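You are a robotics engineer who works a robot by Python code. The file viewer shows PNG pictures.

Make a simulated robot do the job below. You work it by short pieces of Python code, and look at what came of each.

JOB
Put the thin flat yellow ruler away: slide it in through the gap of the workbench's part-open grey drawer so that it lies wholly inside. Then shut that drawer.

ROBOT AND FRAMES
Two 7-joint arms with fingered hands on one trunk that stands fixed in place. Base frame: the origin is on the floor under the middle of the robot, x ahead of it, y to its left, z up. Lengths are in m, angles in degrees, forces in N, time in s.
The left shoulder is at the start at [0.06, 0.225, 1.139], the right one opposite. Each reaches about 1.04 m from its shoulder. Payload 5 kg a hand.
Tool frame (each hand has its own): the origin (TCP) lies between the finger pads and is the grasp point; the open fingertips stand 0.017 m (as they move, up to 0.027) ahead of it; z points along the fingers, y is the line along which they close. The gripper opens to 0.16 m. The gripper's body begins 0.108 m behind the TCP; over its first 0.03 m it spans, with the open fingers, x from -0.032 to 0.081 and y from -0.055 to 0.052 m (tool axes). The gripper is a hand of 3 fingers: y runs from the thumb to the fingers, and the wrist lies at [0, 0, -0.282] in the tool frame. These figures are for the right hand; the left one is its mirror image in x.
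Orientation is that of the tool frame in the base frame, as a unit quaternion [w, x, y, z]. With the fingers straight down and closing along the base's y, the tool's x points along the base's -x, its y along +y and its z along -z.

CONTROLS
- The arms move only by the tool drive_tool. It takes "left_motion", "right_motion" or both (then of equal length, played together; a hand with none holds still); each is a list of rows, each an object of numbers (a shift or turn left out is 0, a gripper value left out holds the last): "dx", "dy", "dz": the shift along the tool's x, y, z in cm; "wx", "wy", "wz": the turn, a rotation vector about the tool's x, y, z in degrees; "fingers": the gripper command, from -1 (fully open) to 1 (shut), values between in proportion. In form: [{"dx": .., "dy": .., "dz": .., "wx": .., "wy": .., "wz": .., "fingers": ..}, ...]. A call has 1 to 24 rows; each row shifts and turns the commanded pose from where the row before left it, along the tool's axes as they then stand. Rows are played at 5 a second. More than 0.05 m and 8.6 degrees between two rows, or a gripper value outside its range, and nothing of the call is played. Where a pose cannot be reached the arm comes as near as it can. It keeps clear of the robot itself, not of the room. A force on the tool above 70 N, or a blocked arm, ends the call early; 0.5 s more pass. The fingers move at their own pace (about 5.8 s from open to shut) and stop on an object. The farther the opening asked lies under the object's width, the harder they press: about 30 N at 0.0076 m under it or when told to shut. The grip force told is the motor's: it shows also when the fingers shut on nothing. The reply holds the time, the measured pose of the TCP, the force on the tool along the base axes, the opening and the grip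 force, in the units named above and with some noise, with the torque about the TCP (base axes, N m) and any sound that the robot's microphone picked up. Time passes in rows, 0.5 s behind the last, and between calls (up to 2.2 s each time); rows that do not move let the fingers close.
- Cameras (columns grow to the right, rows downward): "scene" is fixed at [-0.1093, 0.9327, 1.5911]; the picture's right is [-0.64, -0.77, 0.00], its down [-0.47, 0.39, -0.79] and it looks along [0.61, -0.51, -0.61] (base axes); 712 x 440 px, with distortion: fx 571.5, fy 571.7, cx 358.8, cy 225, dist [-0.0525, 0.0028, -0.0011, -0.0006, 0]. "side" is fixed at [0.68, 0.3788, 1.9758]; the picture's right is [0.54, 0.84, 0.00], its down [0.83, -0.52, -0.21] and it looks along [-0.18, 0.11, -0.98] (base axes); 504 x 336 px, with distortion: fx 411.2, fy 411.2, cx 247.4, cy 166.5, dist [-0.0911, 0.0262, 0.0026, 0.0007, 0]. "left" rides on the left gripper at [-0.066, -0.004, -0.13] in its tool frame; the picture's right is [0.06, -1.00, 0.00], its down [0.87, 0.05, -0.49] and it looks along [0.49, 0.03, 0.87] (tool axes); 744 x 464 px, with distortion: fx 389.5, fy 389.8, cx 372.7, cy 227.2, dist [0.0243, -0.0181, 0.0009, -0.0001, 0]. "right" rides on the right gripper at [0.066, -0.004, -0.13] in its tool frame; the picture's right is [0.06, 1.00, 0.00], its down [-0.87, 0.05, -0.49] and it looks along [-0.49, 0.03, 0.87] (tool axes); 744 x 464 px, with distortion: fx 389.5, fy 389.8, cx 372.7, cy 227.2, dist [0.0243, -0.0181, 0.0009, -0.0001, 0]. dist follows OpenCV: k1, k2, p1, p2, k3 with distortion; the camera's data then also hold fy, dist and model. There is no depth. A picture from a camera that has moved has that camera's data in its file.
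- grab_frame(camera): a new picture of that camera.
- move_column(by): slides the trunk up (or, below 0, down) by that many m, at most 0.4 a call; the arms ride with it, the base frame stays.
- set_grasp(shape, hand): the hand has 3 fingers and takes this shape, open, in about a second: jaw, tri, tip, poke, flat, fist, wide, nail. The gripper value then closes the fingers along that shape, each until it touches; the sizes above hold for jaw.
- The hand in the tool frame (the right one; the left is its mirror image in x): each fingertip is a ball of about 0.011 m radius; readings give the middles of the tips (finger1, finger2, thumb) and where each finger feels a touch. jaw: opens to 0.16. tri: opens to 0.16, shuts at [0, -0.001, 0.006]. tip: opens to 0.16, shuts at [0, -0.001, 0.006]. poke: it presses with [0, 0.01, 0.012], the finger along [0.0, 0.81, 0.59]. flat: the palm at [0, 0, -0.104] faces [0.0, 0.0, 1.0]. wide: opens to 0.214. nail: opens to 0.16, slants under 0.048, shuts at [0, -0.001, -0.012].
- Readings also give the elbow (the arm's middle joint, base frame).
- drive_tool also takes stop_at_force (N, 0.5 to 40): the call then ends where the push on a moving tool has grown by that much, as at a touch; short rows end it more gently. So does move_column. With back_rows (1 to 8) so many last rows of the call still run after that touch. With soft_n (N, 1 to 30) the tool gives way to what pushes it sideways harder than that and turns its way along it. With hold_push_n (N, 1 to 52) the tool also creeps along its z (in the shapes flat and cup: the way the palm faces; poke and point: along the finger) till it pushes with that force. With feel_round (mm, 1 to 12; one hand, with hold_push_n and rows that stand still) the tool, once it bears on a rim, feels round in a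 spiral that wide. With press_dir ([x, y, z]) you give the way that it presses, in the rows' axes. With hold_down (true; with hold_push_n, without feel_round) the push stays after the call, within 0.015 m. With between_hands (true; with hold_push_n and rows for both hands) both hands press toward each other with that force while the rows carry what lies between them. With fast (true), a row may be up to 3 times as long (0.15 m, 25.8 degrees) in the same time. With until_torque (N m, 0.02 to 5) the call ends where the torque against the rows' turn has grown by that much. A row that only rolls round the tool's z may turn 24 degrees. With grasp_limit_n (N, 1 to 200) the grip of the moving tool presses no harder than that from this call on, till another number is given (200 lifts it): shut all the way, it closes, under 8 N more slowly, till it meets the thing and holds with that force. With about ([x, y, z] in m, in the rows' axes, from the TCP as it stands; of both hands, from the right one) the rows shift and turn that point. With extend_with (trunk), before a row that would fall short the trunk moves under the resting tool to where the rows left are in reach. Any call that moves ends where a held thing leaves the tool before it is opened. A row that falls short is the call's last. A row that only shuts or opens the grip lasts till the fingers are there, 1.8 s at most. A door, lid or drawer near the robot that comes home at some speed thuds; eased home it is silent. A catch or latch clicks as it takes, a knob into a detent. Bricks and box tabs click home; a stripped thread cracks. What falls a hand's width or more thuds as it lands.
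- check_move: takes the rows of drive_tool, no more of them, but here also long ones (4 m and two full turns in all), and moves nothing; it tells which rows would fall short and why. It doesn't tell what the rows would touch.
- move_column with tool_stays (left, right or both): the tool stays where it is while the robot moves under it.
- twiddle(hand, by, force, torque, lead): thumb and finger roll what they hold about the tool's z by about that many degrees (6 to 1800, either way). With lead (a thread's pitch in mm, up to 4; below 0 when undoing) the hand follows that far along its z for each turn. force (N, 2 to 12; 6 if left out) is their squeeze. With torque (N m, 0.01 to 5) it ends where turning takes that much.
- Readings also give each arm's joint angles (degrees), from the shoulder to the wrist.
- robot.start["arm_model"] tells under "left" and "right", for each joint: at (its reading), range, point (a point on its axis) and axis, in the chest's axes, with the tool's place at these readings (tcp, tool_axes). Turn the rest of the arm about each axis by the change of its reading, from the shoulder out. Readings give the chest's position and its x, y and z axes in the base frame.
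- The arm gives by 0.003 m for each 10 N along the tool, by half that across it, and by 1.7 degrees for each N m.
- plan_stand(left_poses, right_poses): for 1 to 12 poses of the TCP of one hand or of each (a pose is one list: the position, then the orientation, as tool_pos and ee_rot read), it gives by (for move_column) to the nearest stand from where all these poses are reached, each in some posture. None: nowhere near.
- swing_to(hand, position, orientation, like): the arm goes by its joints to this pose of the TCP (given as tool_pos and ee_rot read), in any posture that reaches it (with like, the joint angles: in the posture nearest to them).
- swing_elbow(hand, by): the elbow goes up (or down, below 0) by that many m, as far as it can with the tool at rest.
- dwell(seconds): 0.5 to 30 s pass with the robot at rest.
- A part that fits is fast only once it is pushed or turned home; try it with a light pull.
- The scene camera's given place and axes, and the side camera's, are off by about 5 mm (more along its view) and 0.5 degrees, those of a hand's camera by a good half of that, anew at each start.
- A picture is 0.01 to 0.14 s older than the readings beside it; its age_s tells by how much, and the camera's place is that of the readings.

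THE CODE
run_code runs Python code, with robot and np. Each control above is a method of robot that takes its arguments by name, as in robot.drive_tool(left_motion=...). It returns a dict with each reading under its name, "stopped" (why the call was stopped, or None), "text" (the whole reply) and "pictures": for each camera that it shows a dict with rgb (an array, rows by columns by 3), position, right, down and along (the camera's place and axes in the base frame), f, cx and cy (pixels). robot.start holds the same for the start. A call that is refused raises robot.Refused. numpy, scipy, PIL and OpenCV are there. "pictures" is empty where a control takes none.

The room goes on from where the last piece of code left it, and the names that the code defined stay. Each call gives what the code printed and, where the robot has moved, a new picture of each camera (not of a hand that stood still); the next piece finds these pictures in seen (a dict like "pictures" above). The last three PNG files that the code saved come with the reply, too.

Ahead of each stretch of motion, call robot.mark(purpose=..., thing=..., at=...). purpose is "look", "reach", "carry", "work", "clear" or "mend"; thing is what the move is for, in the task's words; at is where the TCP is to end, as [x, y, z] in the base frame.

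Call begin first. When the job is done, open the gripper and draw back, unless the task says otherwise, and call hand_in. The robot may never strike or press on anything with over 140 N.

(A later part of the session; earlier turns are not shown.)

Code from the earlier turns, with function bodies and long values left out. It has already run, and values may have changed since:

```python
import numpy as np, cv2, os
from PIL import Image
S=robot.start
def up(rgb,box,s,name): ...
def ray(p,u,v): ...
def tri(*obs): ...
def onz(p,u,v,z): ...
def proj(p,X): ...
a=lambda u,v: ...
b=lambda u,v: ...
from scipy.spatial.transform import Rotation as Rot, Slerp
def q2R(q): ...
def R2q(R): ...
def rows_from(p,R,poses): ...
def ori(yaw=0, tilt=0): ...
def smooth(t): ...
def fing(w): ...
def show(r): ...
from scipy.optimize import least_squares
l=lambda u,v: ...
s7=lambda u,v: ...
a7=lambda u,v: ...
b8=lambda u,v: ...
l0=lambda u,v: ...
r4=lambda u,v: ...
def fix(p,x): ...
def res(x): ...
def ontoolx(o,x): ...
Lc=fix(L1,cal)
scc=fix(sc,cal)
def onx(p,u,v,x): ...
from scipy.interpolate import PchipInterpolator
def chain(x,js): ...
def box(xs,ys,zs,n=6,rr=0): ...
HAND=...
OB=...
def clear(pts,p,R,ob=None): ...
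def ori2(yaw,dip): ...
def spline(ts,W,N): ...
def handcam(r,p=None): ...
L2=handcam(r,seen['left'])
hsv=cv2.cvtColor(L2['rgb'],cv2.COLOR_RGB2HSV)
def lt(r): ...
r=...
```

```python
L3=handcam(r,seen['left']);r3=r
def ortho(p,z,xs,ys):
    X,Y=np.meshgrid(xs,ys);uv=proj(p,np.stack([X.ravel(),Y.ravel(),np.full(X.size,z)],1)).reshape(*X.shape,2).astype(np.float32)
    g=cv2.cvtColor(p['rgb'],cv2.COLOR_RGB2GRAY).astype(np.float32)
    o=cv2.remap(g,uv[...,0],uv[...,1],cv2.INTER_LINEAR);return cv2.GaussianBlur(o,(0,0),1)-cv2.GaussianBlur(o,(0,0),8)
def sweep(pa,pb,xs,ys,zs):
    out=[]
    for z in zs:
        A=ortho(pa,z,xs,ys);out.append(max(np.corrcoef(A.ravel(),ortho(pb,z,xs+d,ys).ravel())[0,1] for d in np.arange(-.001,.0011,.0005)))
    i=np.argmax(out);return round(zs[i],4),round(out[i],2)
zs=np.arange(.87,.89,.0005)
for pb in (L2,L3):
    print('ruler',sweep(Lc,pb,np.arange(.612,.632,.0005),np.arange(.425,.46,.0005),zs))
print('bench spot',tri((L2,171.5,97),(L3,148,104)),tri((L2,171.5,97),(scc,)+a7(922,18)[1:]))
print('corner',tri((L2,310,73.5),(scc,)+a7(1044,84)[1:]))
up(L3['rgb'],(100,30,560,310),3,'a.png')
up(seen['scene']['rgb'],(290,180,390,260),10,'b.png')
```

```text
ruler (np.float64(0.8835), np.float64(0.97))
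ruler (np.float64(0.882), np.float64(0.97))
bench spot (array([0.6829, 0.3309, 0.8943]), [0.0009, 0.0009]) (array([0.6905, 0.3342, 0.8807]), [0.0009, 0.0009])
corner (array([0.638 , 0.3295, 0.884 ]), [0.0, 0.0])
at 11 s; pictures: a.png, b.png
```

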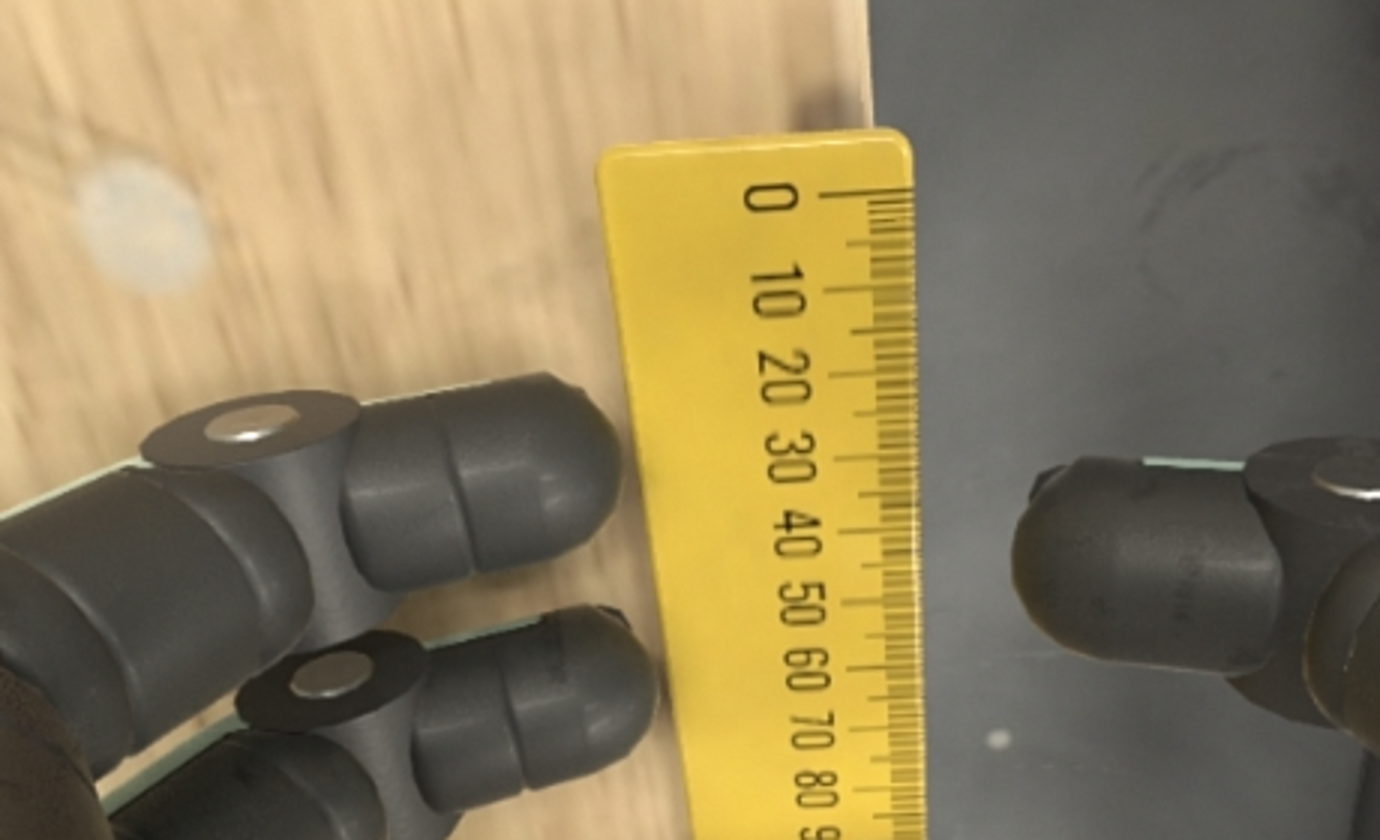

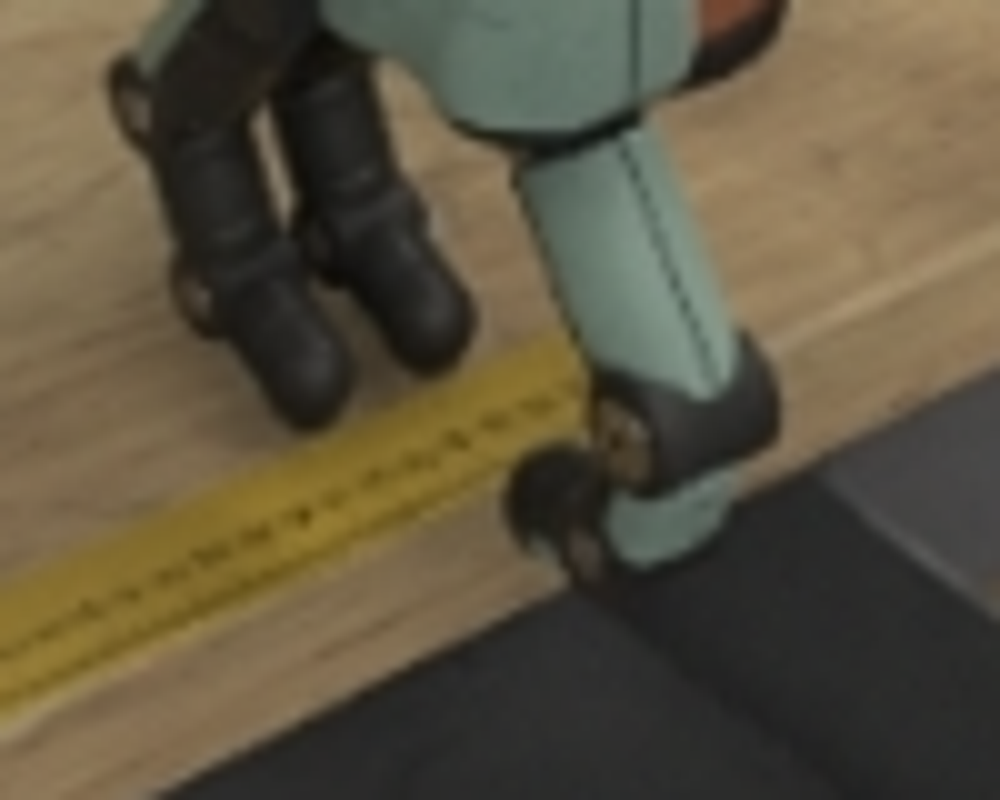

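```python
r=robot.drive_tool(left_motion=[dict(dz=0)]*4,hold_push_n=3);lt(r)
if r['left_mean force'][2]>1.0 or r['left_ft_force'][2]>2:
    r=robot.drive_tool(left_motion=[dict(fingers=1)]*5,hold_push_n=3,grasp_limit_n=6);lt(r)
```

```text
t: 12.1
left_tool_pos: [0.6183, 0.3784, 0.8787]
left_ee_rot: [0.004, 0.715, 0.699, 0.001]
left_ft_force: [0.0, 0.5, 3.5]
left_mean force: [-0.41, 0.0, 2.49]
left_moment: [0.01, -0.11, 0.01]
left_gripper_width: 0.0424
left_grip_force: 0.1
left_shape: nail
left_fingertips: [[-0.0146, 0.0321, -0.0119], [0.0145, 0.0323, -0.0118], [-0.0003, -0.0334, -0.0135]]
left_touch: [[-0.0125, 0.0257, -0.0011], [0.0166, 0.0261, -0.0011], -]
left_joint angles: [20.6, 40.4, 9.8, 92.5, -50.3, 56.1, -5.5]
left_elbow: [0.3318, 0.4103, 1.3696]
left joints allow a turn about the tool's z of: [170.0, -260.0]
t: 14.3
left_tool_pos: [0.6187, 0.3783, 0.8785]
left_ee_rot: [0.002, 0.716, 0.698, 0.0]
left_ft_force: [-0.2, -1.6, 3.2]
left_mean force: [0.01, -0.08, 2.76]
left_moment: [0.0, 0.02, 0.0]
left_gripper_width: 0.0262
left_grip_force: 5.7
left_shape: nail
left_fingertips: [[-0.0155, 0.0226, -0.0125], [0.0143, 0.0228, -0.0119], [0.0002, -0.0261, -0.013]]
left_touch: [[-0.0105, 0.0157, -0.0024], [0.0178, 0.0162, -0.003], [-0.0044, -0.0184, -0.0024]]
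left_joint angles: [20.6, 40.4, 9.7, 92.5, -50.3, 56.4, -5.7]
left_elbow: [0.3338, 0.412, 1.3687]
left joints allow a turn about the tool's z of: [170.0, -260.0]
at 14 s; pictures: scene, left, side
```

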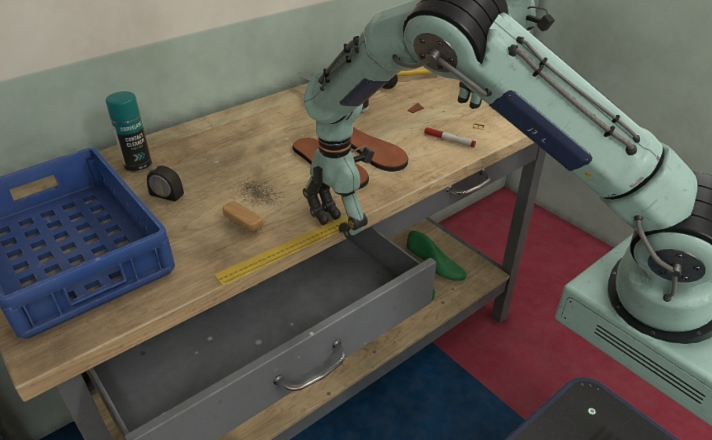

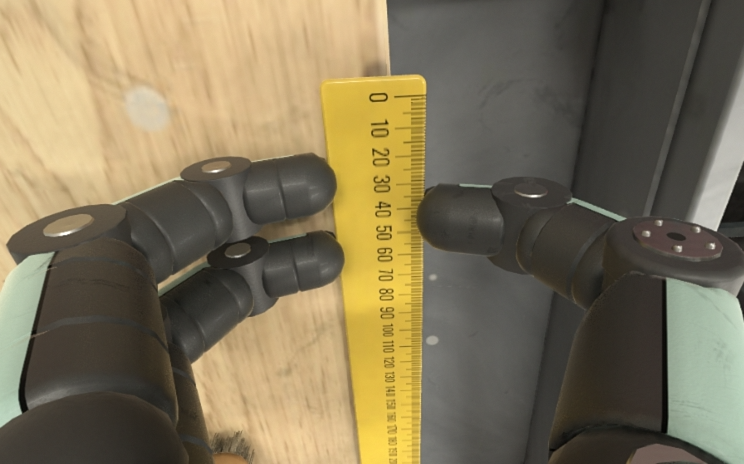

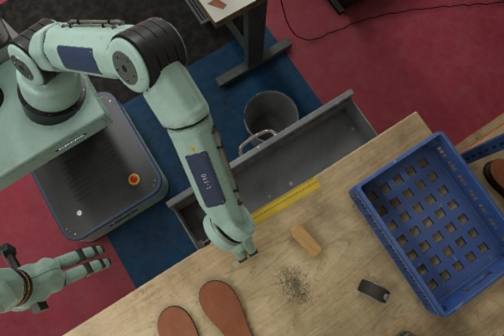

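```python
L4=handcam(r,seen['left']);r4=r
robot.mark(purpose='carry',thing='yellow ruler',at=[0.543,0.44,0.73])
r=robot.drive_tool(left_motion=[dict(fingers=1,dz=-0.03),dict(dz=-0.05),dict(dz=-0.12),dict(dz=-0.15,dy=-0.1),dict(dz=-0.15,dy=-0.2)],grasp_limit_n=10);lt(r)
L5=handcam(r,robot.grab_frame(camera='left')['pictures']['left'])
Image.fromarray(np.hstack([L4['rgb'][:,280:470],L5['rgb'][:,280:470]])).resize((1140,1392),Image.BICUBIC).save('a.png')
```

```text
t: 15.8
left_tool_pos: [0.6166, 0.3783, 0.8824]
left_ee_rot: [0.001, 0.715, 0.699, -0.001]
left_ft_force: [0.8, -0.9, -1.1]
left_moment: [-0.03, -0.01, -0.02]
left_gripper_width: 0.0248
left_grip_force: 9.7
left_shape: nail
left_fingertips: [[-0.0156, 0.0217, -0.0118], [0.0143, 0.0228, -0.0119], [0.0002, -0.0261, -0.013]]
left_touch: [[-0.0118, 0.0154, -0.0015], [0.0186, 0.0156, -0.0029], [-0.0054, -0.0177, -0.002]]
left_joint angles: [20.7, 39.7, 9.8, 93.1, -50.1, 56.4, -5.8]
left_elbow: [0.3311, 0.4125, 1.3704]
left joints allow a turn about the tool's z of: [170.0, -260.0]
at 16 s; pictures: scene, left, side, a.png
```

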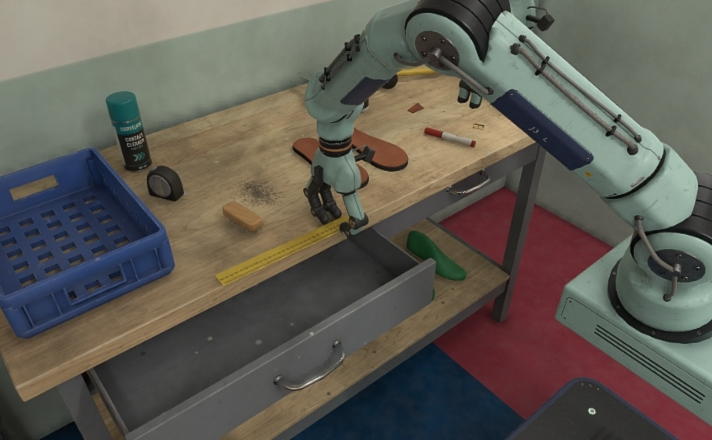

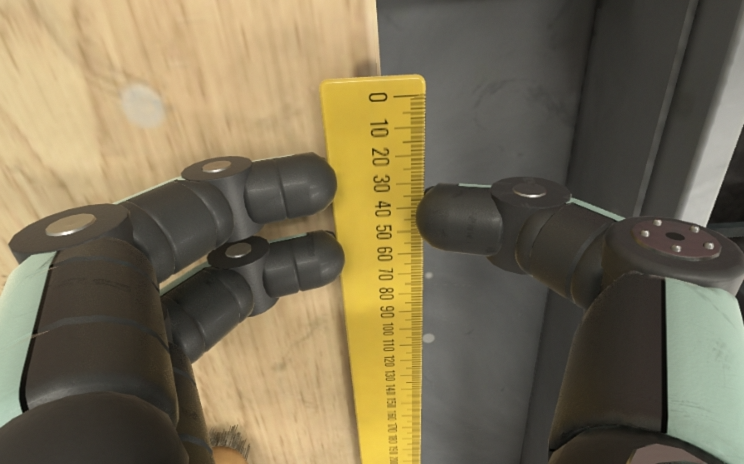

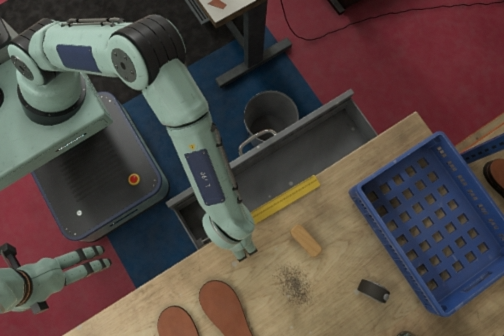

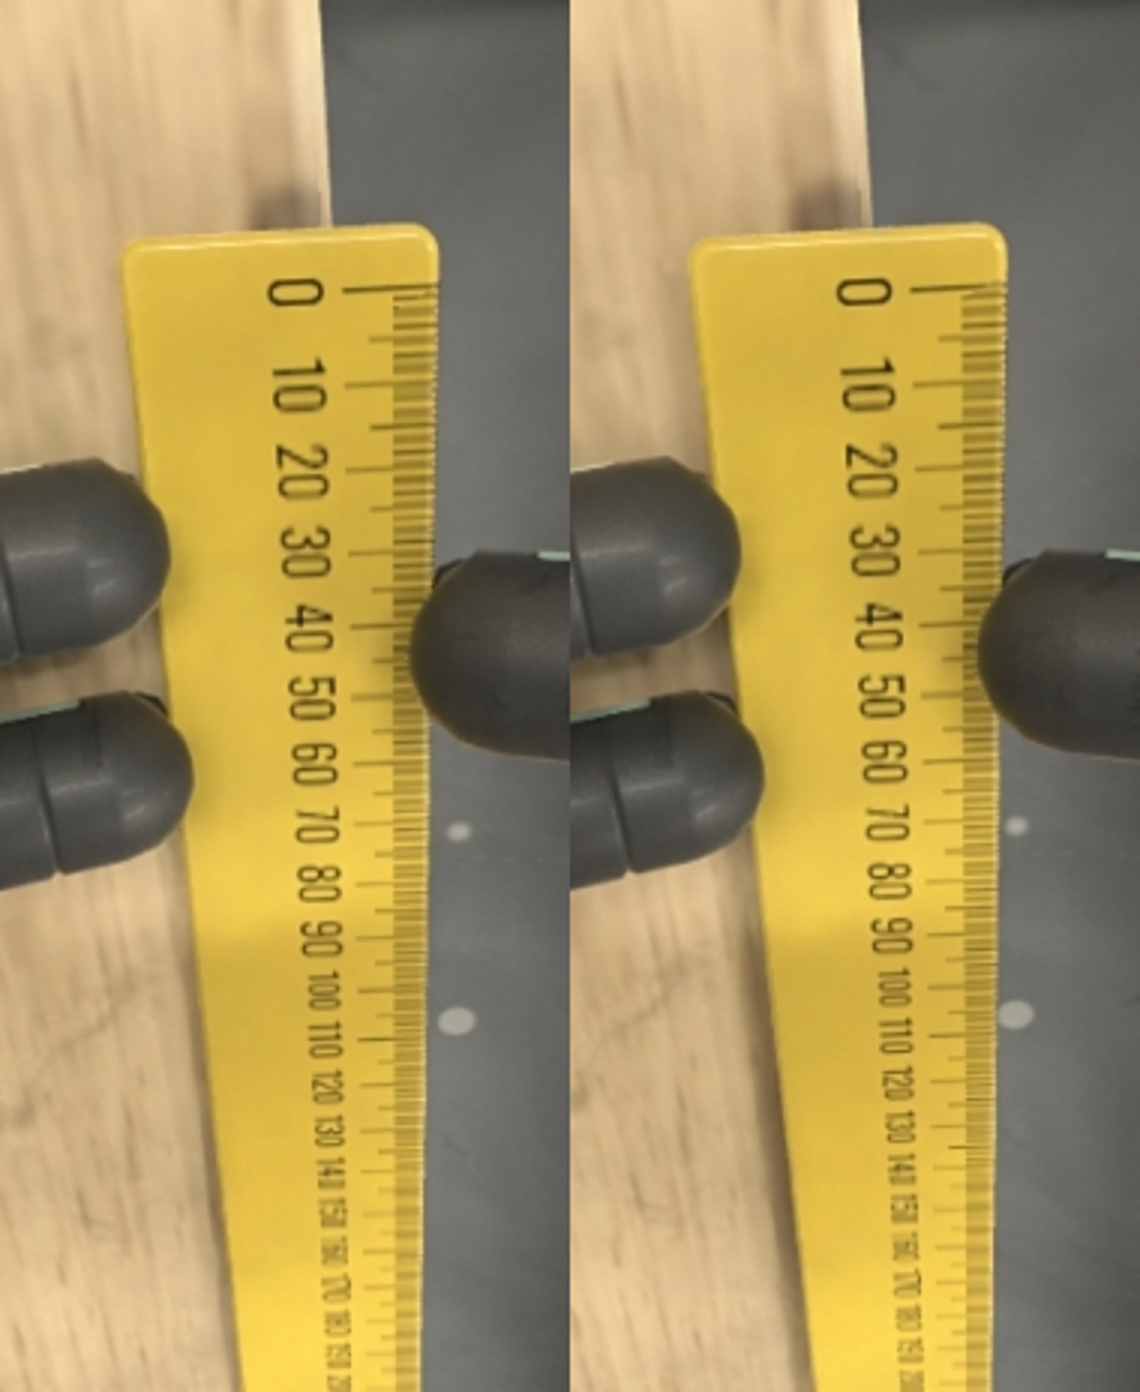

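```python
r5=r
fj=[(.038,-.115,.015),(.069,-.060,.016),(.046,-.024,.014),(.023,-.012,.012)]
HANDc=np.array(chain(.0147,fj)+chain(-.0147,fj)+chain(0,[(-.04,-.11,.017),(-.071,-.056,.018),(-.051,-.021,.015),(-.026,-.013,.013)])
  +box((-.025,.025),(-.047,.047),(-.157,-.114),rr=.01)+[(0,0,z,.042) for z in np.linspace(-.17,-.26,8)]+[(0,0,-.282,.065)]+box((-.085,-.03),(-.025,.02),(-.155,-.11),4))
RUL=np.array([(x,y,-0.0025,0.0015) for x in np.linspace(-.048,.264,63) for y in (-.018,.016)])
OB['slab']=((.608,-.5,.841),(1.2,1,.881));OB['floor']=((.46,.26,.71),(1,.89,.727))
p0=np.array(r['left_tool_pos']);Q0=q2R(r['left_ee_rot'])
W=[[*p0,-1.3,0],[.575,.379,.885,-1.3,0],[.530,.385,.877,-5,9],[.520,.398,.860,-25,16],[.523,.415,.846,-54,16],[.531,.43,.812,-77,11],[.541,.435,.765,-84,4]]
f=PchipInterpolator(range(len(W)),np.array(W))
def ease(N,a=.15):
    t=(np.arange(N)+.5)/N;v=np.minimum(1,np.minimum(t/a,(1-t)/a));return np.cumsum(v)/v.sum()
path=[f(6*s) for s in ease(24,.12)]
for w in path:
    R=ori2(w[3],w[4]);print(w,clear(HANDc,w[:3],R),'| ruler',clear(RUL,w[:3],R))
rows=rows_from(p0,Q0,[(w[:3],ori2(w[3],w[4])) for w in path])
print([round(np.linalg.norm([q['wx'],q['wy'],q['wz']]),1) for q in rows])
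```

```text
[ 0.6146  0.3783  0.8828 -1.3     0.    ] {'slab': 2, 'rail': 33} | ruler {'slab': 3, 'rail': 34}
[ 0.6087  0.3783  0.8837 -1.3     0.    ] {'slab': 3, 'rail': 34} | ruler {'slab': 4, 'rail': 36}
[ 0.5986  0.3785  0.8846 -1.3     0.    ] {'slab': 4, 'rail': 38} | ruler {'slab': 5}
[ 0.5867  0.3787  0.8849 -1.3     0.    ] {'slab': 4} | ruler {'slab': 5}
[ 0.5745  0.379   0.885  -1.3007  0.0027] {'slab': 7} | ruler {'slab': 12}
[ 0.5602  0.3799  0.884  -1.6951  1.4118] {'slab': 11} | ruler {'slab': 23}
[ 0.545   0.3817  0.8816 -2.7074  4.4567] {'slab': 14} | ruler {'slab': 33}
[ 0.5332  0.3839  0.8785 -4.1788  7.7454] {'slab': 20} | ruler {'slab': 38}
[ 0.5277  0.3864  0.8751 -6.4128 10.26  ] {'slab': 21} | ruler {'slab': 35}
[  0.5237   0.3898   0.8703 -11.3325  12.8875] {'slab': 20, 'front': 38} | ruler {'slab': 30}
[  0.521    0.3938   0.8649 -17.9902  15.0815] {'slab': 17, 'front': 33} | ruler {'slab': 26, 'rail': 31}
[  0.52    0.398   0.86  -25.     16.   ] {'slab': 14, 'front': 28} | ruler {'slab': 22, 'rail': 23, 'front': 39}
[  0.5203   0.4026   0.8562 -32.6544  16.    ] {'slab': 12, 'front': 26} | ruler {'slab': 18, 'rail': 14, 'front': 34}
[  0.5212   0.4076   0.8527 -41.3752  16.    ] {'slab': 11, 'front': 25} | ruler {'slab': 15, 'rail': 9, 'front': 30}
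[  0.5224   0.4126   0.8487 -49.9701  16.    ] {'slab': 11, 'front': 25} | ruler {'slab': 15, 'rail': 7, 'front': 26}
[  0.5237   0.4173   0.8429 -57.596   15.8407] {'slab': 11, 'front': 26} | ruler {'slab': 18, 'rail': 9, 'front': 21}
[  0.5258   0.4222   0.8343 -65.2931  14.691 ] {'slab': 12, 'front': 28} | ruler {'slab': 23, 'rail': 12, 'front': 12}
[  0.5283   0.4267   0.8237 -72.1582  12.9097] {'slab': 16, 'front': 33} | ruler {'slab': 30, 'rail': 17, 'front': 7, 'floor': 39}
[  0.5309   0.4299   0.8125 -76.8699  11.0695] {'slab': 20, 'front': 38} | ruler {'slab': 38, 'rail': 24, 'front': 10, 'floor': 36}
[  0.5335   0.432    0.8006 -79.8211   9.3168] {'slab': 21} | ruler {'rail': 32, 'front': 13, 'floor': 32}
[  0.5363   0.4337   0.7876 -82.2635   7.3716] {'slab': 21} | ruler {'front': 16, 'floor': 28}
[  0.5389   0.4347   0.7753 -83.6257   5.5442] {'slab': 19} | ruler {'front': 18, 'floor': 24}
[  0.5405   0.435    0.7676 -83.9754   4.3924] {'slab': 19, 'floor': 39} | ruler {'front': 20, 'floor': 21}
[  0.541   0.435   0.765 -84.      4.   ] {'slab': 19, 'floor': 37} | ruler {'front': 20, 'floor': 21}
[np.float64(0.2), np.float64(0.0), np.float64(0.0), np.float64(0.0), np.float64(0.0), np.float64(1.5), np.float64(3.2), np.float64(3.6), np.float64(3.4), np.float64(5.6), np.float64(7.0), np.float64(7.1), np.float64(7.7), np.float64(8.7), np.float64(8.6), np.float64(7.6), np.float64(7.8), np.float64(7.1), np.float64(5.1), np.float64(3.4), np.float64(3.1), np.float64(2.3), np.float64(1.2), np.float64(0.4)]
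at 16 s; pictures: none, as the robot has not moved
```

```python
print('inner wall top',onz(L2,680,50,.82),'foot',onz(L2,587,60,.727))
W=[[*p0,-1.3,0],[.575,.379,.885,-1.3,0],[.530,.385,.877,-6,9],[.520,.398,.860,-27,17],[.522,.415,.846,-52,17],[.534,.43,.815,-75,12],[.543,.435,.765,-84,4]]
f=PchipInterpolator(range(len(W)),np.array(W))
path=[f(6*s) for s in ease(24,.12)]
mins=[(min(clear(HANDc,w[:3],ori2(w[3],w[4])).values()),min(clear(RUL,w[:3],ori2(w[3],w[4])).values(),default=40)) for w in path];print(mins)
rows=rows_from(p0,Q0,[(w[:3],ori2(w[3],w[4])) for w in path])
mx=max(np.linalg.norm([q['wx'],q['wy'],q['wz']]) for q in rows);print(mx)
c=robot.check_move(left_motion=rows)['text'];print(c)
if mx<8.6 and min(min(m) for m in mins[5:])>=8 and c.startswith('every'):
    r=robot.drive_tool(left_motion=rows);lt(r)
```

```text
inner wall top [0.4678 0.3419 0.82  ] foot [0.4657 0.3566 0.727 ]
[(2, 3), (3, 4), (4, 5), (4, 5), (7, 12), (11, 22), (14, 31), (20, 35), (21, 30), (19, 26), (17, 24), (14, 22), (12, 16), (11, 12), (10, 10), (9, 12), (9, 14), (11, 10), (14, 13), (16, 16), (18, 18), (16, 21), (17, 21), (17, 21)]
7.523477070335501
every row is in reach
left fingertips at the last pose, as now bent (base frame): [[0.531, 0.412, 0.778], [0.561, 0.415, 0.776], [0.54, 0.462, 0.778]]
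t: 20.8
left_tool_pos: [0.5428, 0.4351, 0.7653]
left_ee_rot: [0.0, 0.998, 0.055, -0.035]
left_ft_force: [0.4, 0.2, -0.1]
left_moment: [-0.01, 0.02, 0.0]
left_gripper_width: 0.0247
left_grip_force: 10.3
left_shape: nail
left_fingertips: [[-0.015, 0.0233, -0.012], [0.0143, 0.0228, -0.0119], [0.0002, -0.0261, -0.013]]
left_touch: [[-0.0132, 0.0154, -0.0018], [0.0185, 0.0154, -0.0021], [-0.0039, -0.0182, -0.002]]
left_joint angles: [38.5, 47.8, 19.4, 98.6, -66.7, 51.0, -79.7]
left_elbow: [0.3172, 0.4883, 1.2988]
left joints allow a turn about the tool's z of: [90.0, -350.0]
at 21 s; pictures: scene, left, side
```

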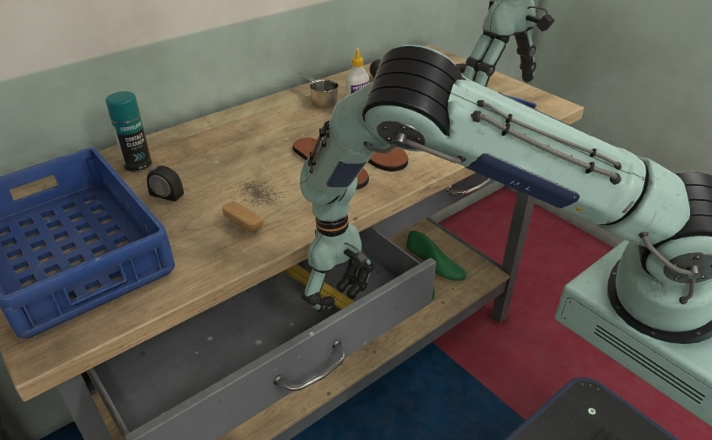

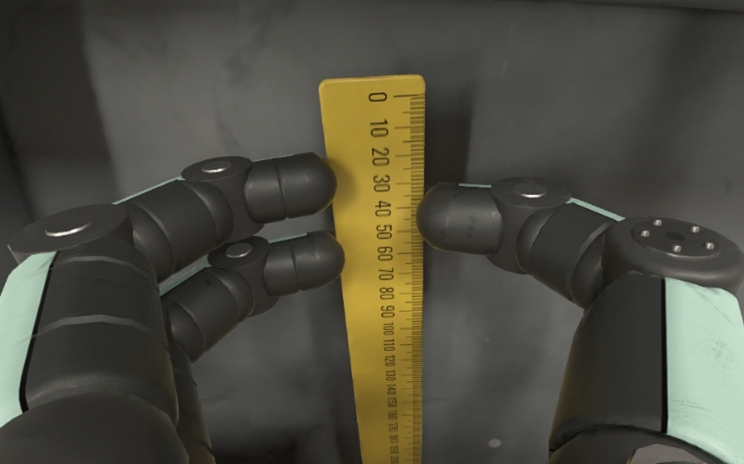

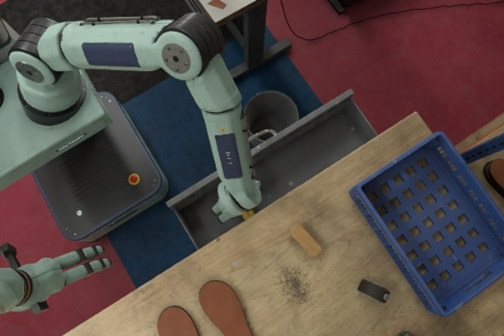

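```python
p0=np.array(r['left_tool_pos']);Q0=q2R(r['left_ee_rot'])
W=[[.546,.435,.757,-84,2.7],[.549,.435,.749,-84,1.4],[.551,.435,.742,-84,.4],[.552,.435,.736,-84,-.2],[.552,.435,.732,-84,-.4]]+[[.552,.435,z,-84,-.4] for z in np.arange(.730,.7175,-.002)]
for w in W[3::2]:print(w,clear(HANDc,np.array(w[:3]),ori2(w[3],w[4])))
robot.mark(purpose='carry',thing='yellow ruler',at=[0.552,0.435,0.726])
r=robot.drive_tool(left_motion=rows_from(p0,Q0,[(w[:3],ori2(w[3],w[4])) for w in W]),stop_at_force=2.5);lt(r)
```

```text
[0.552, 0.435, 0.736, -84, -0.2] {'slab': 17, 'front': 9, 'floor': 9}
[0.552, 0.435, np.float64(0.73), -84, -0.4] {'slab': 17, 'front': 2, 'floor': 3}
[0.552, 0.435, np.float64(0.726), -84, -0.4] {'slab': 17, 'front': -2, 'floor': -1}
[0.552, 0.435, np.float64(0.722), -84, -0.4] {'slab': 16, 'front': -6, 'floor': -5}
[0.552, 0.435, np.float64(0.718), -84, -0.4] {'slab': 16, 'front': -6, 'floor': -9}
t: 23.7
left_tool_pos: [0.5517, 0.4358, 0.7257]
left_ee_rot: [0.001, 0.999, 0.05, 0.004]
left_ft_force: [0.3, 0.2, -0.1]
left_moment: [-0.03, 0.05, -0.02]
left_gripper_width: 0.0248
left_grip_force: 10.0
left_shape: nail
left_fingertips: [[-0.015, 0.0233, -0.012], [0.0143, 0.0228, -0.0119], [0.0002, -0.0261, -0.013]]
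left_touch: [[-0.0126, 0.0162, -0.0027], [0.0198, 0.0148, -0.0022], [-0.0029, -0.0189, -0.002]]
left_joint angles: [39.4, 51.1, 18.1, 99.4, -71.7, 42.1, -72.0]
left_elbow: [0.3244, 0.494, 1.2791]
left joints allow a turn about the tool's z of: [100.0, -350.0]
stopped in row 10 (left hand): the force on the tool changed by as much as was asked; the commanded pose now lies on the row's line, as far along as the tool got
at 24 s; pictures: scene, left, side
```

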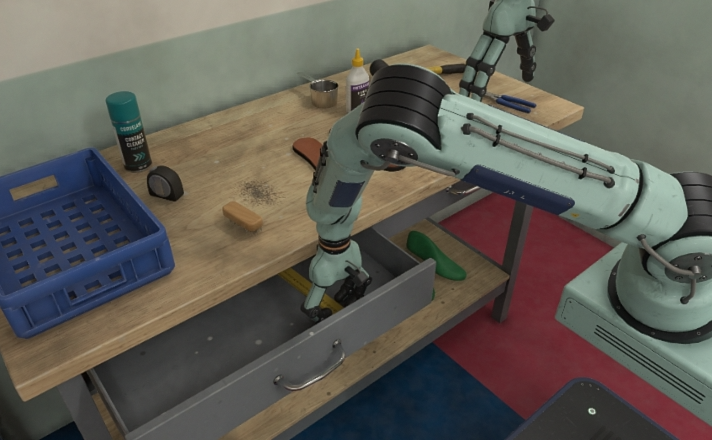

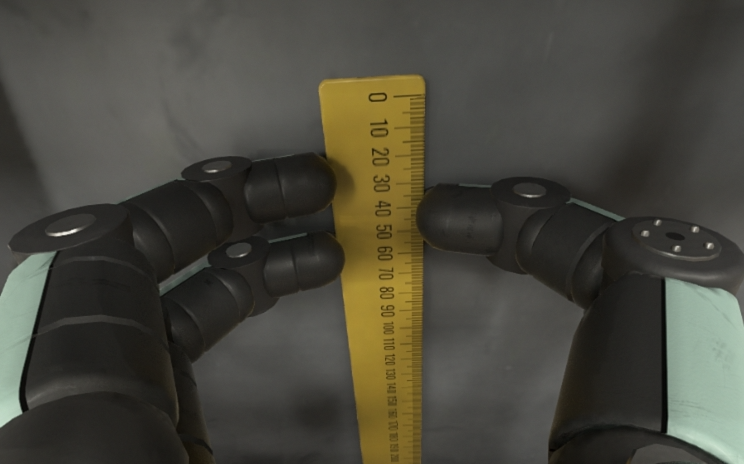

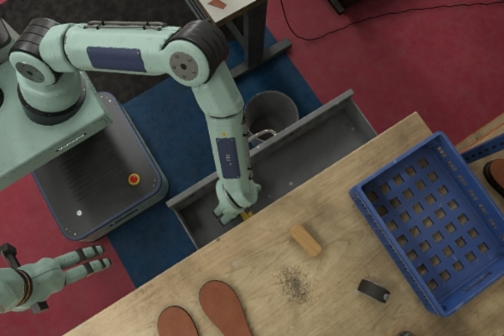

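```python
p0=np.array(r['left_tool_pos']);Q0=q2R(r['left_ee_rot'])
OB['front']=((.445,.255,.71),(.466,.89,.835));OB['floor']=((.46,.26,.71),(1,.89,.726))
W=[[*p0,-84.2,-.4],[.549,.435,.78,-84.5,-3],[.52,.43,.85,-86,-19],[.45,.418,.886,-88,-40],[.403,.408,.84,-90,-57],[.412,.405,.78,-90,-66],[.428,.405,.762,-90,-68]]
f=PchipInterpolator([0,1,2,3,4,5,5.5],np.array(W))
path=[f(5.5*s) for s in ease(22,.15)]
for w in path:print(w,clear(HAND,w[:3],ori2(w[3],w[4])))
rows_out=rows_from(p0,Q0,[(w[:3],ori2(w[3],w[4])) for w in path])
Qp=ori2(-90,-68)
print(clear(HAND,np.array([.68,.405,.762]),Qp,{'slab':OB['slab']}))
print(max(np.linalg.norm([q['wx'],q['wy'],q['wz']]) for q in rows_out))
print(robot.check_move(left_motion=rows_out+rows_from(path[-1][:3],Qp,[([.55,.405,.762],Qp),([.69,.405,.762],Qp)]))['text'])
# neighbour drawer: lower edge of its front, same height as the open drawer's
zb=onx(scc,330+415/4,120+718/4,.447)[2];print('front bottom z',zb)
print('shut front',onz(scc,330+380/4,120+392/4,zb),onz(scc,330+820/4,120+160/4,zb),onz(scc,330+240/4,120+470/4,zb))
zh=onx(scc,*a(829,521)[1:],.445)[2];print('handle z',zh,onz(scc,330+476/4,120+276/4,zh),onz(scc,330+607/4,120+209/4,zh))
```

```text
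[  0.5517   0.4358   0.7278 -84.2008  -0.4065] {'slab': 17, 'front': 2, 'floor': 1}
[  0.5516   0.4358   0.7342 -84.2121  -0.5013] {'slab': 18, 'front': 8, 'floor': 7}
[  0.5512   0.4357   0.7457 -84.2577  -0.8869] {'slab': 19, 'front': 19, 'floor': 18}
[  0.5503   0.4354   0.7619 -84.3593  -1.76  ] {'slab': 22, 'front': 34, 'floor': 34}
[  0.5491   0.435    0.7793 -84.4939  -2.9459] {'slab': 24}
[  0.545    0.4342   0.7997 -84.7648  -5.7065] {'slab': 32}
[  0.5365   0.4328   0.8225 -85.229  -10.7037] {}
[  0.5253   0.4309   0.8429 -85.7673 -16.5169] {'front': 34}
[  0.5116   0.4286   0.858  -86.2927 -22.1404] {'front': 28}
[  0.4904   0.4251   0.8721 -86.8741 -28.45  ] {'front': 28}
[  0.4669   0.4211   0.8826 -87.4866 -34.9278] {'front': 36}
[  0.4475   0.4175   0.8858 -88.091  -40.8238] {}
[  0.4292   0.4141   0.8778 -88.8256 -46.395 ] {}
[  0.4126   0.4108   0.8618 -89.556  -51.6504] {}
[  0.4035   0.4084   0.8441 -89.9782 -56.0668] {'front': 39}
[  0.4035   0.407    0.8273 -90.     -59.4731] {'front': 33}
[  0.4057   0.4059   0.8082 -90.     -62.4188] {'front': 30, 'handle': 38}
[  0.4092   0.4052   0.7898 -90.     -64.8016] {'front': 27, 'handle': 31}
[  0.414    0.405    0.7758 -90.     -66.5082] {'front': 23, 'handle': 28}
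[  0.421    0.405    0.7675 -90.     -67.4646] {'front': 16, 'handle': 24}
[  0.4262   0.405    0.7633 -90.     -67.8883] {'front': 11, 'handle': 22}
[  0.428   0.405   0.762 -90.    -68.   ] {'front': 10, 'handle': 21}
{'slab': 16}
6.506705513196887
left hand would fall short: row 12, 13, 14, 15, 16, 17, 18, 19, 20, 21, 22, 23, 24 (row 12: joint 4, 5 at its end (1 is at the shoulder); short by 0.011 m and 3.0 degrees; another posture of the arm reaches the last pose; with extend_with the robot looks for a place from which the rows are in reach)
left fingertips at the last pose, as now bent (base frame): [[0.673, 0.382, 0.753], [0.685, 0.382, 0.781], [0.678, 0.431, 0.767]]
front bottom z 0.724447627202548
shut front [0.664  0.0618 0.7244] [ 0.66   -0.3911  0.7244] [0.662  0.183  0.7244]
handle z 0.7811859910307585 [ 0.6615 -0.0153  0.7812] [ 0.661  -0.1412  0.7812]
at 24 s; pictures: scene, side
```

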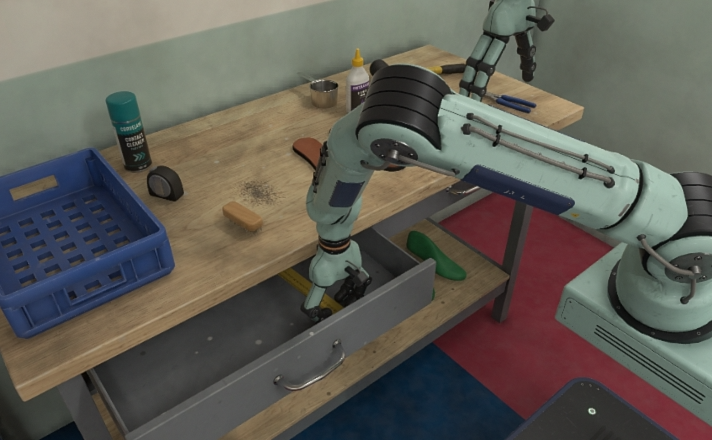

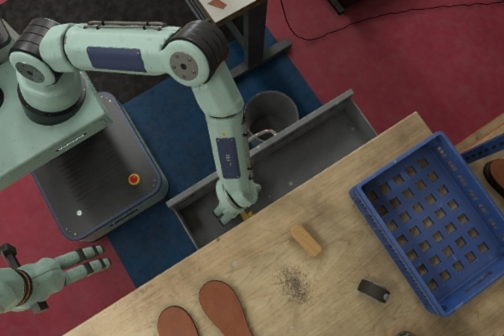

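```python
def ori3(yaw,tilt,head=0): return Rot.from_euler('z',head,degrees=True)*Rot.from_euler('y',-tilt,degrees=True)*ori(yaw)
def tryit(name,W):
    t=robot.check_move(left_motion=rows_from(p0,Q0,[(w[:3],ori3(*w[3:])) for w in W]))['text'].split('\n')[0];print(name,t[:260])
for y in (.405,.575,.75):
  for te in (55,65):
    ym=(y+.435)/2
    tryit((y,te),[[.549,.435,.78,-84,3],[.52,(ym+.435)/2,.85,-85,12],[.45,ym,.875,-86,22],[.415,y,.83,-88,28],[.43,y,.77,-90,32],[.5,y,.77,-90,32+(te-32)*.35],[.58,y,.768,-90,32+(te-32)*.75],[.62,y,.765,-90,te-2],[.665,y,.765,-90,te]])
AM=S['arm_model']['left']
def fk(q):
    T=np.eye(4);pts=[]
    for i in range(7):
        ax=np.array(AM['axis'][i]);pt=np.array(AM['point'][i]);pts.append((T@np.r_[pt,1])[:3])
        Rm=Rot.from_rotvec(ax/np.linalg.norm(ax)*np.radians(q[i]-AM['at'][i])).as_matrix();M=np.eye(4);M[:3,:3]=Rm;M[:3,3]=pt-Rm@pt;T=T@M
    ch=np.array([.0003,.0011,1.1393])
    return (T@np.r_[AM['tcp'],1])[:3]+ch,Rot.from_matrix(T[:3,:3]@np.array(AM['tool_axes']).T),np.array(pts)+ch
def ik(p,R,q0):
    def e(q):
        a_,b_,_=fk(q);return np.r_[(a_-p)*1000,np.degrees((b_*R.inv()).as_rotvec())*5,(q-q0)*.02]
    return least_squares(e,q0).x
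q=np.array(r['left_joint angles']);print(fk(q)[0])
y=.405;te=65;ym=.42
for w in [[.549,.435,.78,-84,3],[.52,(ym+.435)/2,.85,-85,12],[.45,ym,.875,-86,22],[.415,y,.83,-88,28],[.43,y,.77,-90,32],[.5,y,.77,-90,32+(te-32)*.35],[.58,y,.768,-90,32+(te-32)*.75],[.62,y,.765,-90,te-2],[.665,y,.765,-90,te]]:
    q=ik(np.array(w[:3]),ori3(*w[3:]),q);print(w,q.round(0),fk(q)[2][3])
```

```text
(0.405, 55) every row is in reach
(0.405, 65) every row is in reach
(0.575, 55) every row is in reach
(0.575, 65) every row is in reach
(0.75, 55) every row is in reach
(0.75, 65) every row is in reach
[0.5521 0.4365 0.7246]
[0.549, 0.435, 0.78, -84, 3] [ 40.  44.  21. 105. -70.  42. -72.] [0.3007 0.4917 1.3232]
[0.52, 0.4275, 0.85, -85, 12] [ 44.  30.  22. 120. -72.  29. -63.] [0.2379 0.479  1.3971]
[0.45, 0.42, 0.875, -86, 22] [  68.   22.   40.  138. -114.   21.  -24.] [0.1508 0.495  1.4246]
[0.415, 0.405, 0.83, -88, 28] [  86.   37.   53.  147. -152.   39.  -11.] [0.1084 0.572  1.3396]
[0.43, 0.405, 0.77, -90, 32] [  86.   51.   47.  144. -169.   48.  -13.] [0.1124 0.6116 1.2441]
[0.5, 0.405, 0.77, -90, 43.55] [  87.   61.   50.  138. -183.   52.  -13.] [0.1108 0.6245 1.1745]
[0.58, 0.405, 0.768, -90, 56.75] [  87.   74.   53.  129. -198.   51.  -12.] [0.1138 0.6221 1.0839]
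[0.62, 0.405, 0.765, -90, 63] [  86.   81.   55.  123. -205.   49.  -11.] [0.1187 0.6122 1.037 ]
[0.665, 0.405, 0.765, -90, 65] [  82.   84.   56.  116. -204.   46.  -10.] [0.1491 0.6025 1.0235]
at 24 s; pictures: scene, side
```

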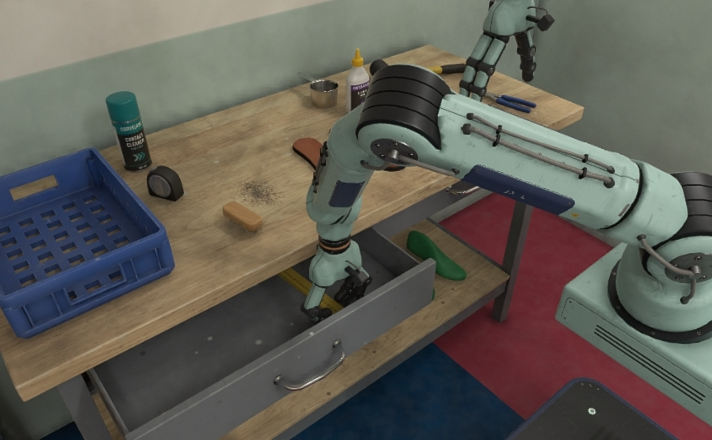

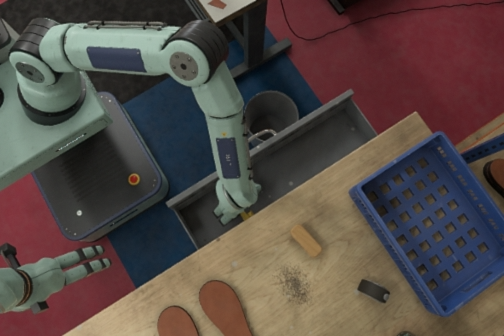

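```python
def ikb(p,R,q0):
    lo=np.array(AM['range'])[:,0]+4;hi=np.array(AM['range'])[:,1]-4
    def e(q):
        a_,b_,_=fk(q);return np.r_[(a_-p)*1000,np.degrees((b_*R.inv()).as_rotvec())*5,(q-q0)*.02]
    s=least_squares(e,np.clip(q0,lo+.01,hi-.01),bounds=(lo,hi));return s.x,np.abs(s.fun[:6]).max()
tipb=np.array([.0147,.031,-.012])
def pushpose(xf,y,zc,R):   # TCP for the leading fingertip on a face at xf
    o=R.apply(tipb);return np.array([xf-.011-o[0],y,zc-o[2]])
for tilt in (35,40,45,50,55):
    R=ori3(-90,tilt);print(tilt,[(xf,clear(HAND,pushpose(xf,.405,.755,R),R,{'slab':OB['slab']})) for xf in (.62,.665)],pushpose(.665,.405,.755,R))
for y,head,t0,te in [(.405,0,22,48),(.405,-10,22,48),(.75,0,30,48)]:
    q=np.array(r['left_joint angles']);ym=(y+.435)/2;print(y,head)
    Ws=[(np.array(w[:3]),ori3(*w[3:])) for w in [[.549,.435,.78,-84,3],[.52,(ym+.435)/2,.85,-85,8],[.45,ym,.875,-86,14,head/2],[.415,y,.83,-88,t0-4,head]]]
    for xf in (.446,.5,.56,.62,.665):
        R=ori3(-90,np.interp(xf,[.446,.65],[t0,te]),head);Ws.append((pushpose(xf,y,.755,R),R))
    for p,R in Ws:
        q,e=ikb(p,R,q);print(p,q.round(0),round(e,1),fk(q)[2][3])
```

```text
35 [(0.62, {'slab': 33}), (0.665, {'slab': -6})] [0.6488 0.405  0.7367]
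40 [(0.62, {'slab': 39}), (0.665, {'slab': 2})] [0.6505 0.405  0.7364]
45 [(0.62, {}), (0.665, {'slab': 10})] [0.6521 0.405  0.7361]
50 [(0.62, {}), (0.665, {'slab': 18})] [0.6537 0.405  0.736 ]
55 [(0.62, {}), (0.665, {'slab': 27})] [0.6554 0.405  0.7361]
0.405 0
[0.549 0.435 0.78 ] [ 40.  44.  21. 105. -70.  42. -72.] 0.0 [0.3007 0.4917 1.3232]
[0.52   0.4275 0.85  ] [ 43.  31.  24. 116. -68.  36. -70.] 0.0 [0.2452 0.4813 1.3896]
[0.45  0.42  0.875] [ 47.  20.  20. 133. -76.  20. -56.] 0.0 [0.1862 0.4586 1.4426]
[0.415 0.405 0.83 ] [  68.   28.   39.  142. -126.   29.  -20.] 0.0 [0.1634 0.5238 1.3897]
[0.4259 0.405  0.7384] [  73.   48.   38.  138. -154.   43.  -15.] 0.0 [0.1745 0.5915 1.2647]
[0.4819 0.405  0.7374] [  75.   55.   43.  134. -160.   46.  -16.] 0.0 [0.1734 0.6037 1.2231]
[0.5443 0.405  0.7366] [  88.   79.   65.  128. -160.   62.  -49.] 1.3 [0.1081 0.6185 1.0581]
[0.6068 0.405  0.7361] [  87.   89.   71.  119. -160.   59.  -58.] 7.9 [0.1155 0.6003 0.9982]
[0.6531 0.405  0.736 ] [  84.   93.   73.  113. -160.   55.  -61.] 10.3 [0.1366 0.5851 0.9708]
0.405 -10
[0.549 0.435 0.78 ] [ 40.  44.  21. 105. -70.  42. -72.] 0.0 [0.3007 0.4917 1.3232]
[0.52   0.4275 0.85  ] [ 43.  31.  24. 116. -68.  36. -70.] 0.0 [0.2452 0.4813 1.3896]
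[0.45  0.42  0.875] [ 49.  20.  22. 132. -72.  20. -66.] 0.0 [0.1827 0.4636 1.4401]
[0.415 0.405 0.83 ] [  70.   28.   38.  140. -118.   23.  -36.] 0.0 [0.1579 0.5242 1.3914]
[0.4314 0.405  0.7384] [  76.   48.   40.  136. -147.   37.  -30.] 0.0 [0.1622 0.5958 1.2628]
[0.4874 0.405  0.7374] [  77.   54.   44.  131. -153.   36.  -28.] 0.0 [0.1643 0.6052 1.2277]
[0.5498 0.405  0.7366] [  77.   61.   47.  124. -159.   35.  -27.] 0.0 [0.1689 0.6119 1.1825]
[0.6122 0.405  0.7361] [  80.   72.   55.  117. -160.   36.  -37.] 0.0 [0.1601 0.6155 1.1062]
[0.6585 0.405  0.736 ] [  78.   77.   58.  111. -160.   34.  -39.] 0.0 [0.1765 0.6072 1.0754]
0.75 0
[0.549 0.435 0.78 ] [ 40.  44.  21. 105. -70.  42. -72.] 0.0 [0.3007 0.4917 1.3232]
[0.52   0.5138 0.85  ] [ 54.  33.  27. 108. -62.  40. -88.] 0.0 [0.2211 0.5127 1.3717]
[0.45   0.5925 0.875 ] [  76.   27.   37.  112.  -52.   32. -106.] 0.0 [0.1343 0.5279 1.3951]
[0.415 0.75  0.83 ] [  99.   45.   52.   93.  -47.   34. -138.] 0.0 [0.0415 0.6005 1.2867]
[0.4283 0.75   0.7373] [  97.   56.   49.   89.  -50.   25. -139.] 0.0 [0.0443 0.623  1.2073]
[0.4838 0.75   0.7368] [  94.   60.   51.   85.  -49.   24. -139.] 0.0 [0.0652 0.6272 1.1796]
[0.5455 0.75   0.7364] [  90.   66.   54.   79.  -49.   23. -141.] 0.0 [0.0916 0.6281 1.1448]
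[0.6072 0.75   0.7361] [  86.   72.   57.   71.  -49.   23. -144.] 0.0 [0.1224 0.6232 1.1055]
[0.6531 0.75   0.736 ] [  81.   76.   59.   63.  -48.   24. -147.] 0.0 [0.1548 0.6139 1.0804]
at 24 s; pictures: none, as the robot has not moved
```

```python
def lead(R): 
    Wd=R.apply(HAND[:,:3]);i=np.argmax(Wd[:,0]+HAND[:,3]);return Wd[i,0]+HAND[i,3]-.002,HAND[i]
def push(xf):
    R=ori3(-90,np.interp(xf,[.446,.64],[22,50]),-10);return np.array([xf-lead(R)[0],.392,.738]),R
for xf in (.435,.5,.56,.6,.64,.665):
    p,R=push(xf);print(xf,p,lead(R),clear(HAND,p,R,{'slab':OB['slab']}))
pe,Re=push(.434)
W=[[*p0,-84.2,.4,0],[.549,.435,.78,-84.5,2,0],[.526,.428,.845,-85,7,-2],[.455,.412,.874,-87,13,-5],[.408,.398,.83,-89,17,-8],[.407,.393,.77,-90,21,-10],[*pe,-90,22,-10]]
f=PchipInterpolator([0,1,2,3,4,5,5.6],np.array(W))
path=[f(5.6*s) for s in ease(19,.17)]
cl=[clear(HAND,w[:3],ori3(*w[3:])) for w in path]
for w,c in zip(path,cl):print(w,c)
rows_out=rows_from(p0,Q0,[(w[:3],ori3(*w[3:])) for w in path])
c=robot.check_move(left_motion=rows_out+rows_from(pe,Re,[push(x) for x in (.5,.56,.6,.64,.675)]))['text'];print(c)
if c.startswith('every') and min(min(k.values(),default=40) for k in cl[2:])>=8:
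    robot.mark(purpose='clear',thing='yellow ruler',at=[.526,.428,.845])
    r=robot.drive_tool(left_motion=[dict(fingers=fing(.042))]);lt(r)
    if r['left_gripper_width']>.037:
        robot.mark(purpose='reach',thing='grey drawer',at=[float(v) for v in pe])
        r=robot.drive_tool(left_motion=rows_out);lt(r)
```

```text
0.435 [0.4197 0.392  0.738 ] (np.float64(0.015324369276646823), array([ 0.   , -0.058, -0.021,  0.015])) {}
0.5 [0.4872 0.392  0.738 ] (np.float64(0.012795631805131893), array([ 0.   , -0.058, -0.021,  0.015])) {}
0.56 [0.5498 0.392  0.738 ] (np.float64(0.010210501359087404), array([ 0.   , -0.058, -0.021,  0.015])) {}
0.6 [0.591 0.392 0.738] (np.float64(0.008974288467842388), array([ 0.   , -0.034, -0.013,  0.014])) {}
0.64 [0.6319 0.392  0.738 ] (np.float64(0.00809675345311427), array([ 0.   , -0.034, -0.013,  0.014])) {'slab': 30}
0.665 [0.6569 0.392  0.738 ] (np.float64(0.00809675345311427), array([ 0.   , -0.034, -0.013,  0.014])) {'slab': 7}
[  0.5517   0.4358   0.7284 -84.2114   0.407    0.    ] {'slab': 18, 'front': 3, 'floor': 1}
[  0.5515   0.4358   0.7367 -84.2497   0.5064   0.    ] {'slab': 18, 'front': 11, 'floor': 10}
[  0.551    0.4356   0.7513 -84.3264   0.8866   0.    ] {'slab': 19, 'front': 25, 'floor': 24}
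[  0.5497   0.4352   0.7712 -84.4446   1.6376   0.    ] {'slab': 23}
[  0.547    0.4344   0.7933 -84.5758   2.6707  -0.1358] {'slab': 26}
[  0.5398   0.4321   0.8191 -84.7243   4.4491  -0.844 ] {'slab': 37}
[  0.529    0.4288   0.8411 -84.934    6.5151  -1.7836] {'front': 39}
[  0.5114   0.4246   0.8559 -85.3635   8.5921  -2.7175] {'front': 30}
[  0.4829   0.4184   0.8683 -86.1389  10.863   -3.8147] {'front': 30}
[  0.4563   0.4123   0.874  -86.9541  12.8899  -4.9318] {'front': 35}
[  0.4347   0.4067   0.8664 -87.7133  14.4469  -6.0405] {'front': 31}
[  0.4154   0.4013   0.8477 -88.4722  15.8012  -7.1492] {'front': 23}
[  0.4079   0.3977   0.8279 -89.056   17.1692  -8.1017] {'front': 19}
[  0.4074   0.3954   0.8072 -89.5393  18.7488  -9.04  ] {'front': 19}
[  0.4071   0.3938   0.7848 -89.907   20.2464  -9.8016] {'front': 20, 'handle': 38}
[  0.4075   0.3928   0.7641 -90.      21.2334 -10.    ] {'front': 20, 'handle': 28}
[  0.4127   0.3922   0.7493 -90.      21.7422 -10.    ] {'front': 15, 'handle': 23}
[  0.4172   0.392    0.7408 -90.      21.9509 -10.    ] {'front': 10, 'floor': 36, 'handle': 22}
[  0.4187   0.392    0.738  -90.      22.     -10.    ] {'front': 9, 'floor': 33, 'handle': 22}
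every row is in reach
left fingertips at the last pose, as now bent (base frame): [[0.644, 0.373, 0.734], [0.663, 0.37, 0.757], [0.662, 0.42, 0.747]]
t: 25.2
left_tool_pos: [0.5518, 0.4359, 0.7262]
left_ee_rot: [0.001, 0.999, 0.051, 0.005]
left_ft_force: [0.1, -0.2, 1.1]
left_mean force: [-0.17, -0.24, 0.91]
left_moment: [0.04, 0.02, -0.02]
left_gripper_width: 0.0408
left_grip_force: 10.8
left_shape: nail
left_fingertips: [[-0.0151, 0.0302, -0.0124], [0.0152, 0.0301, -0.0112], [0.0004, -0.0337, -0.0121]]
left_touch: [-, -, [-0.0052, -0.0297, -0.0003]]
left_joint angles: [39.3, 51.0, 18.1, 99.5, -71.8, 42.1, -71.9]
left_elbow: [0.3259, 0.4952, 1.2804]
left joints allow a turn about the tool's z of: [100.0, -350.0]
t: 30.0
left_tool_pos: [0.418, 0.3915, 0.7379]
left_ee_rot: [0.016, 0.978, -0.084, 0.192]
left_ft_force: [0.5, -0.5, 0.0]
left_moment: [0.03, 0.05, 0.02]
left_gripper_width: 0.0396
left_grip_force: 0.1
left_shape: nail
left_fingertips: [[-0.0153, 0.031, -0.0128], [0.0146, 0.0324, -0.0114], [0.0007, -0.033, -0.014]]
left_joint angles: [72.4, 47.0, 35.2, 138.4, -155.7, 36.7, -19.4]
left_elbow: [0.1777, 0.5883, 1.2725]
left joints allow a turn about the tool's z of: [160.0, -280.0]
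at 30 s; pictures: scene, left, side
```

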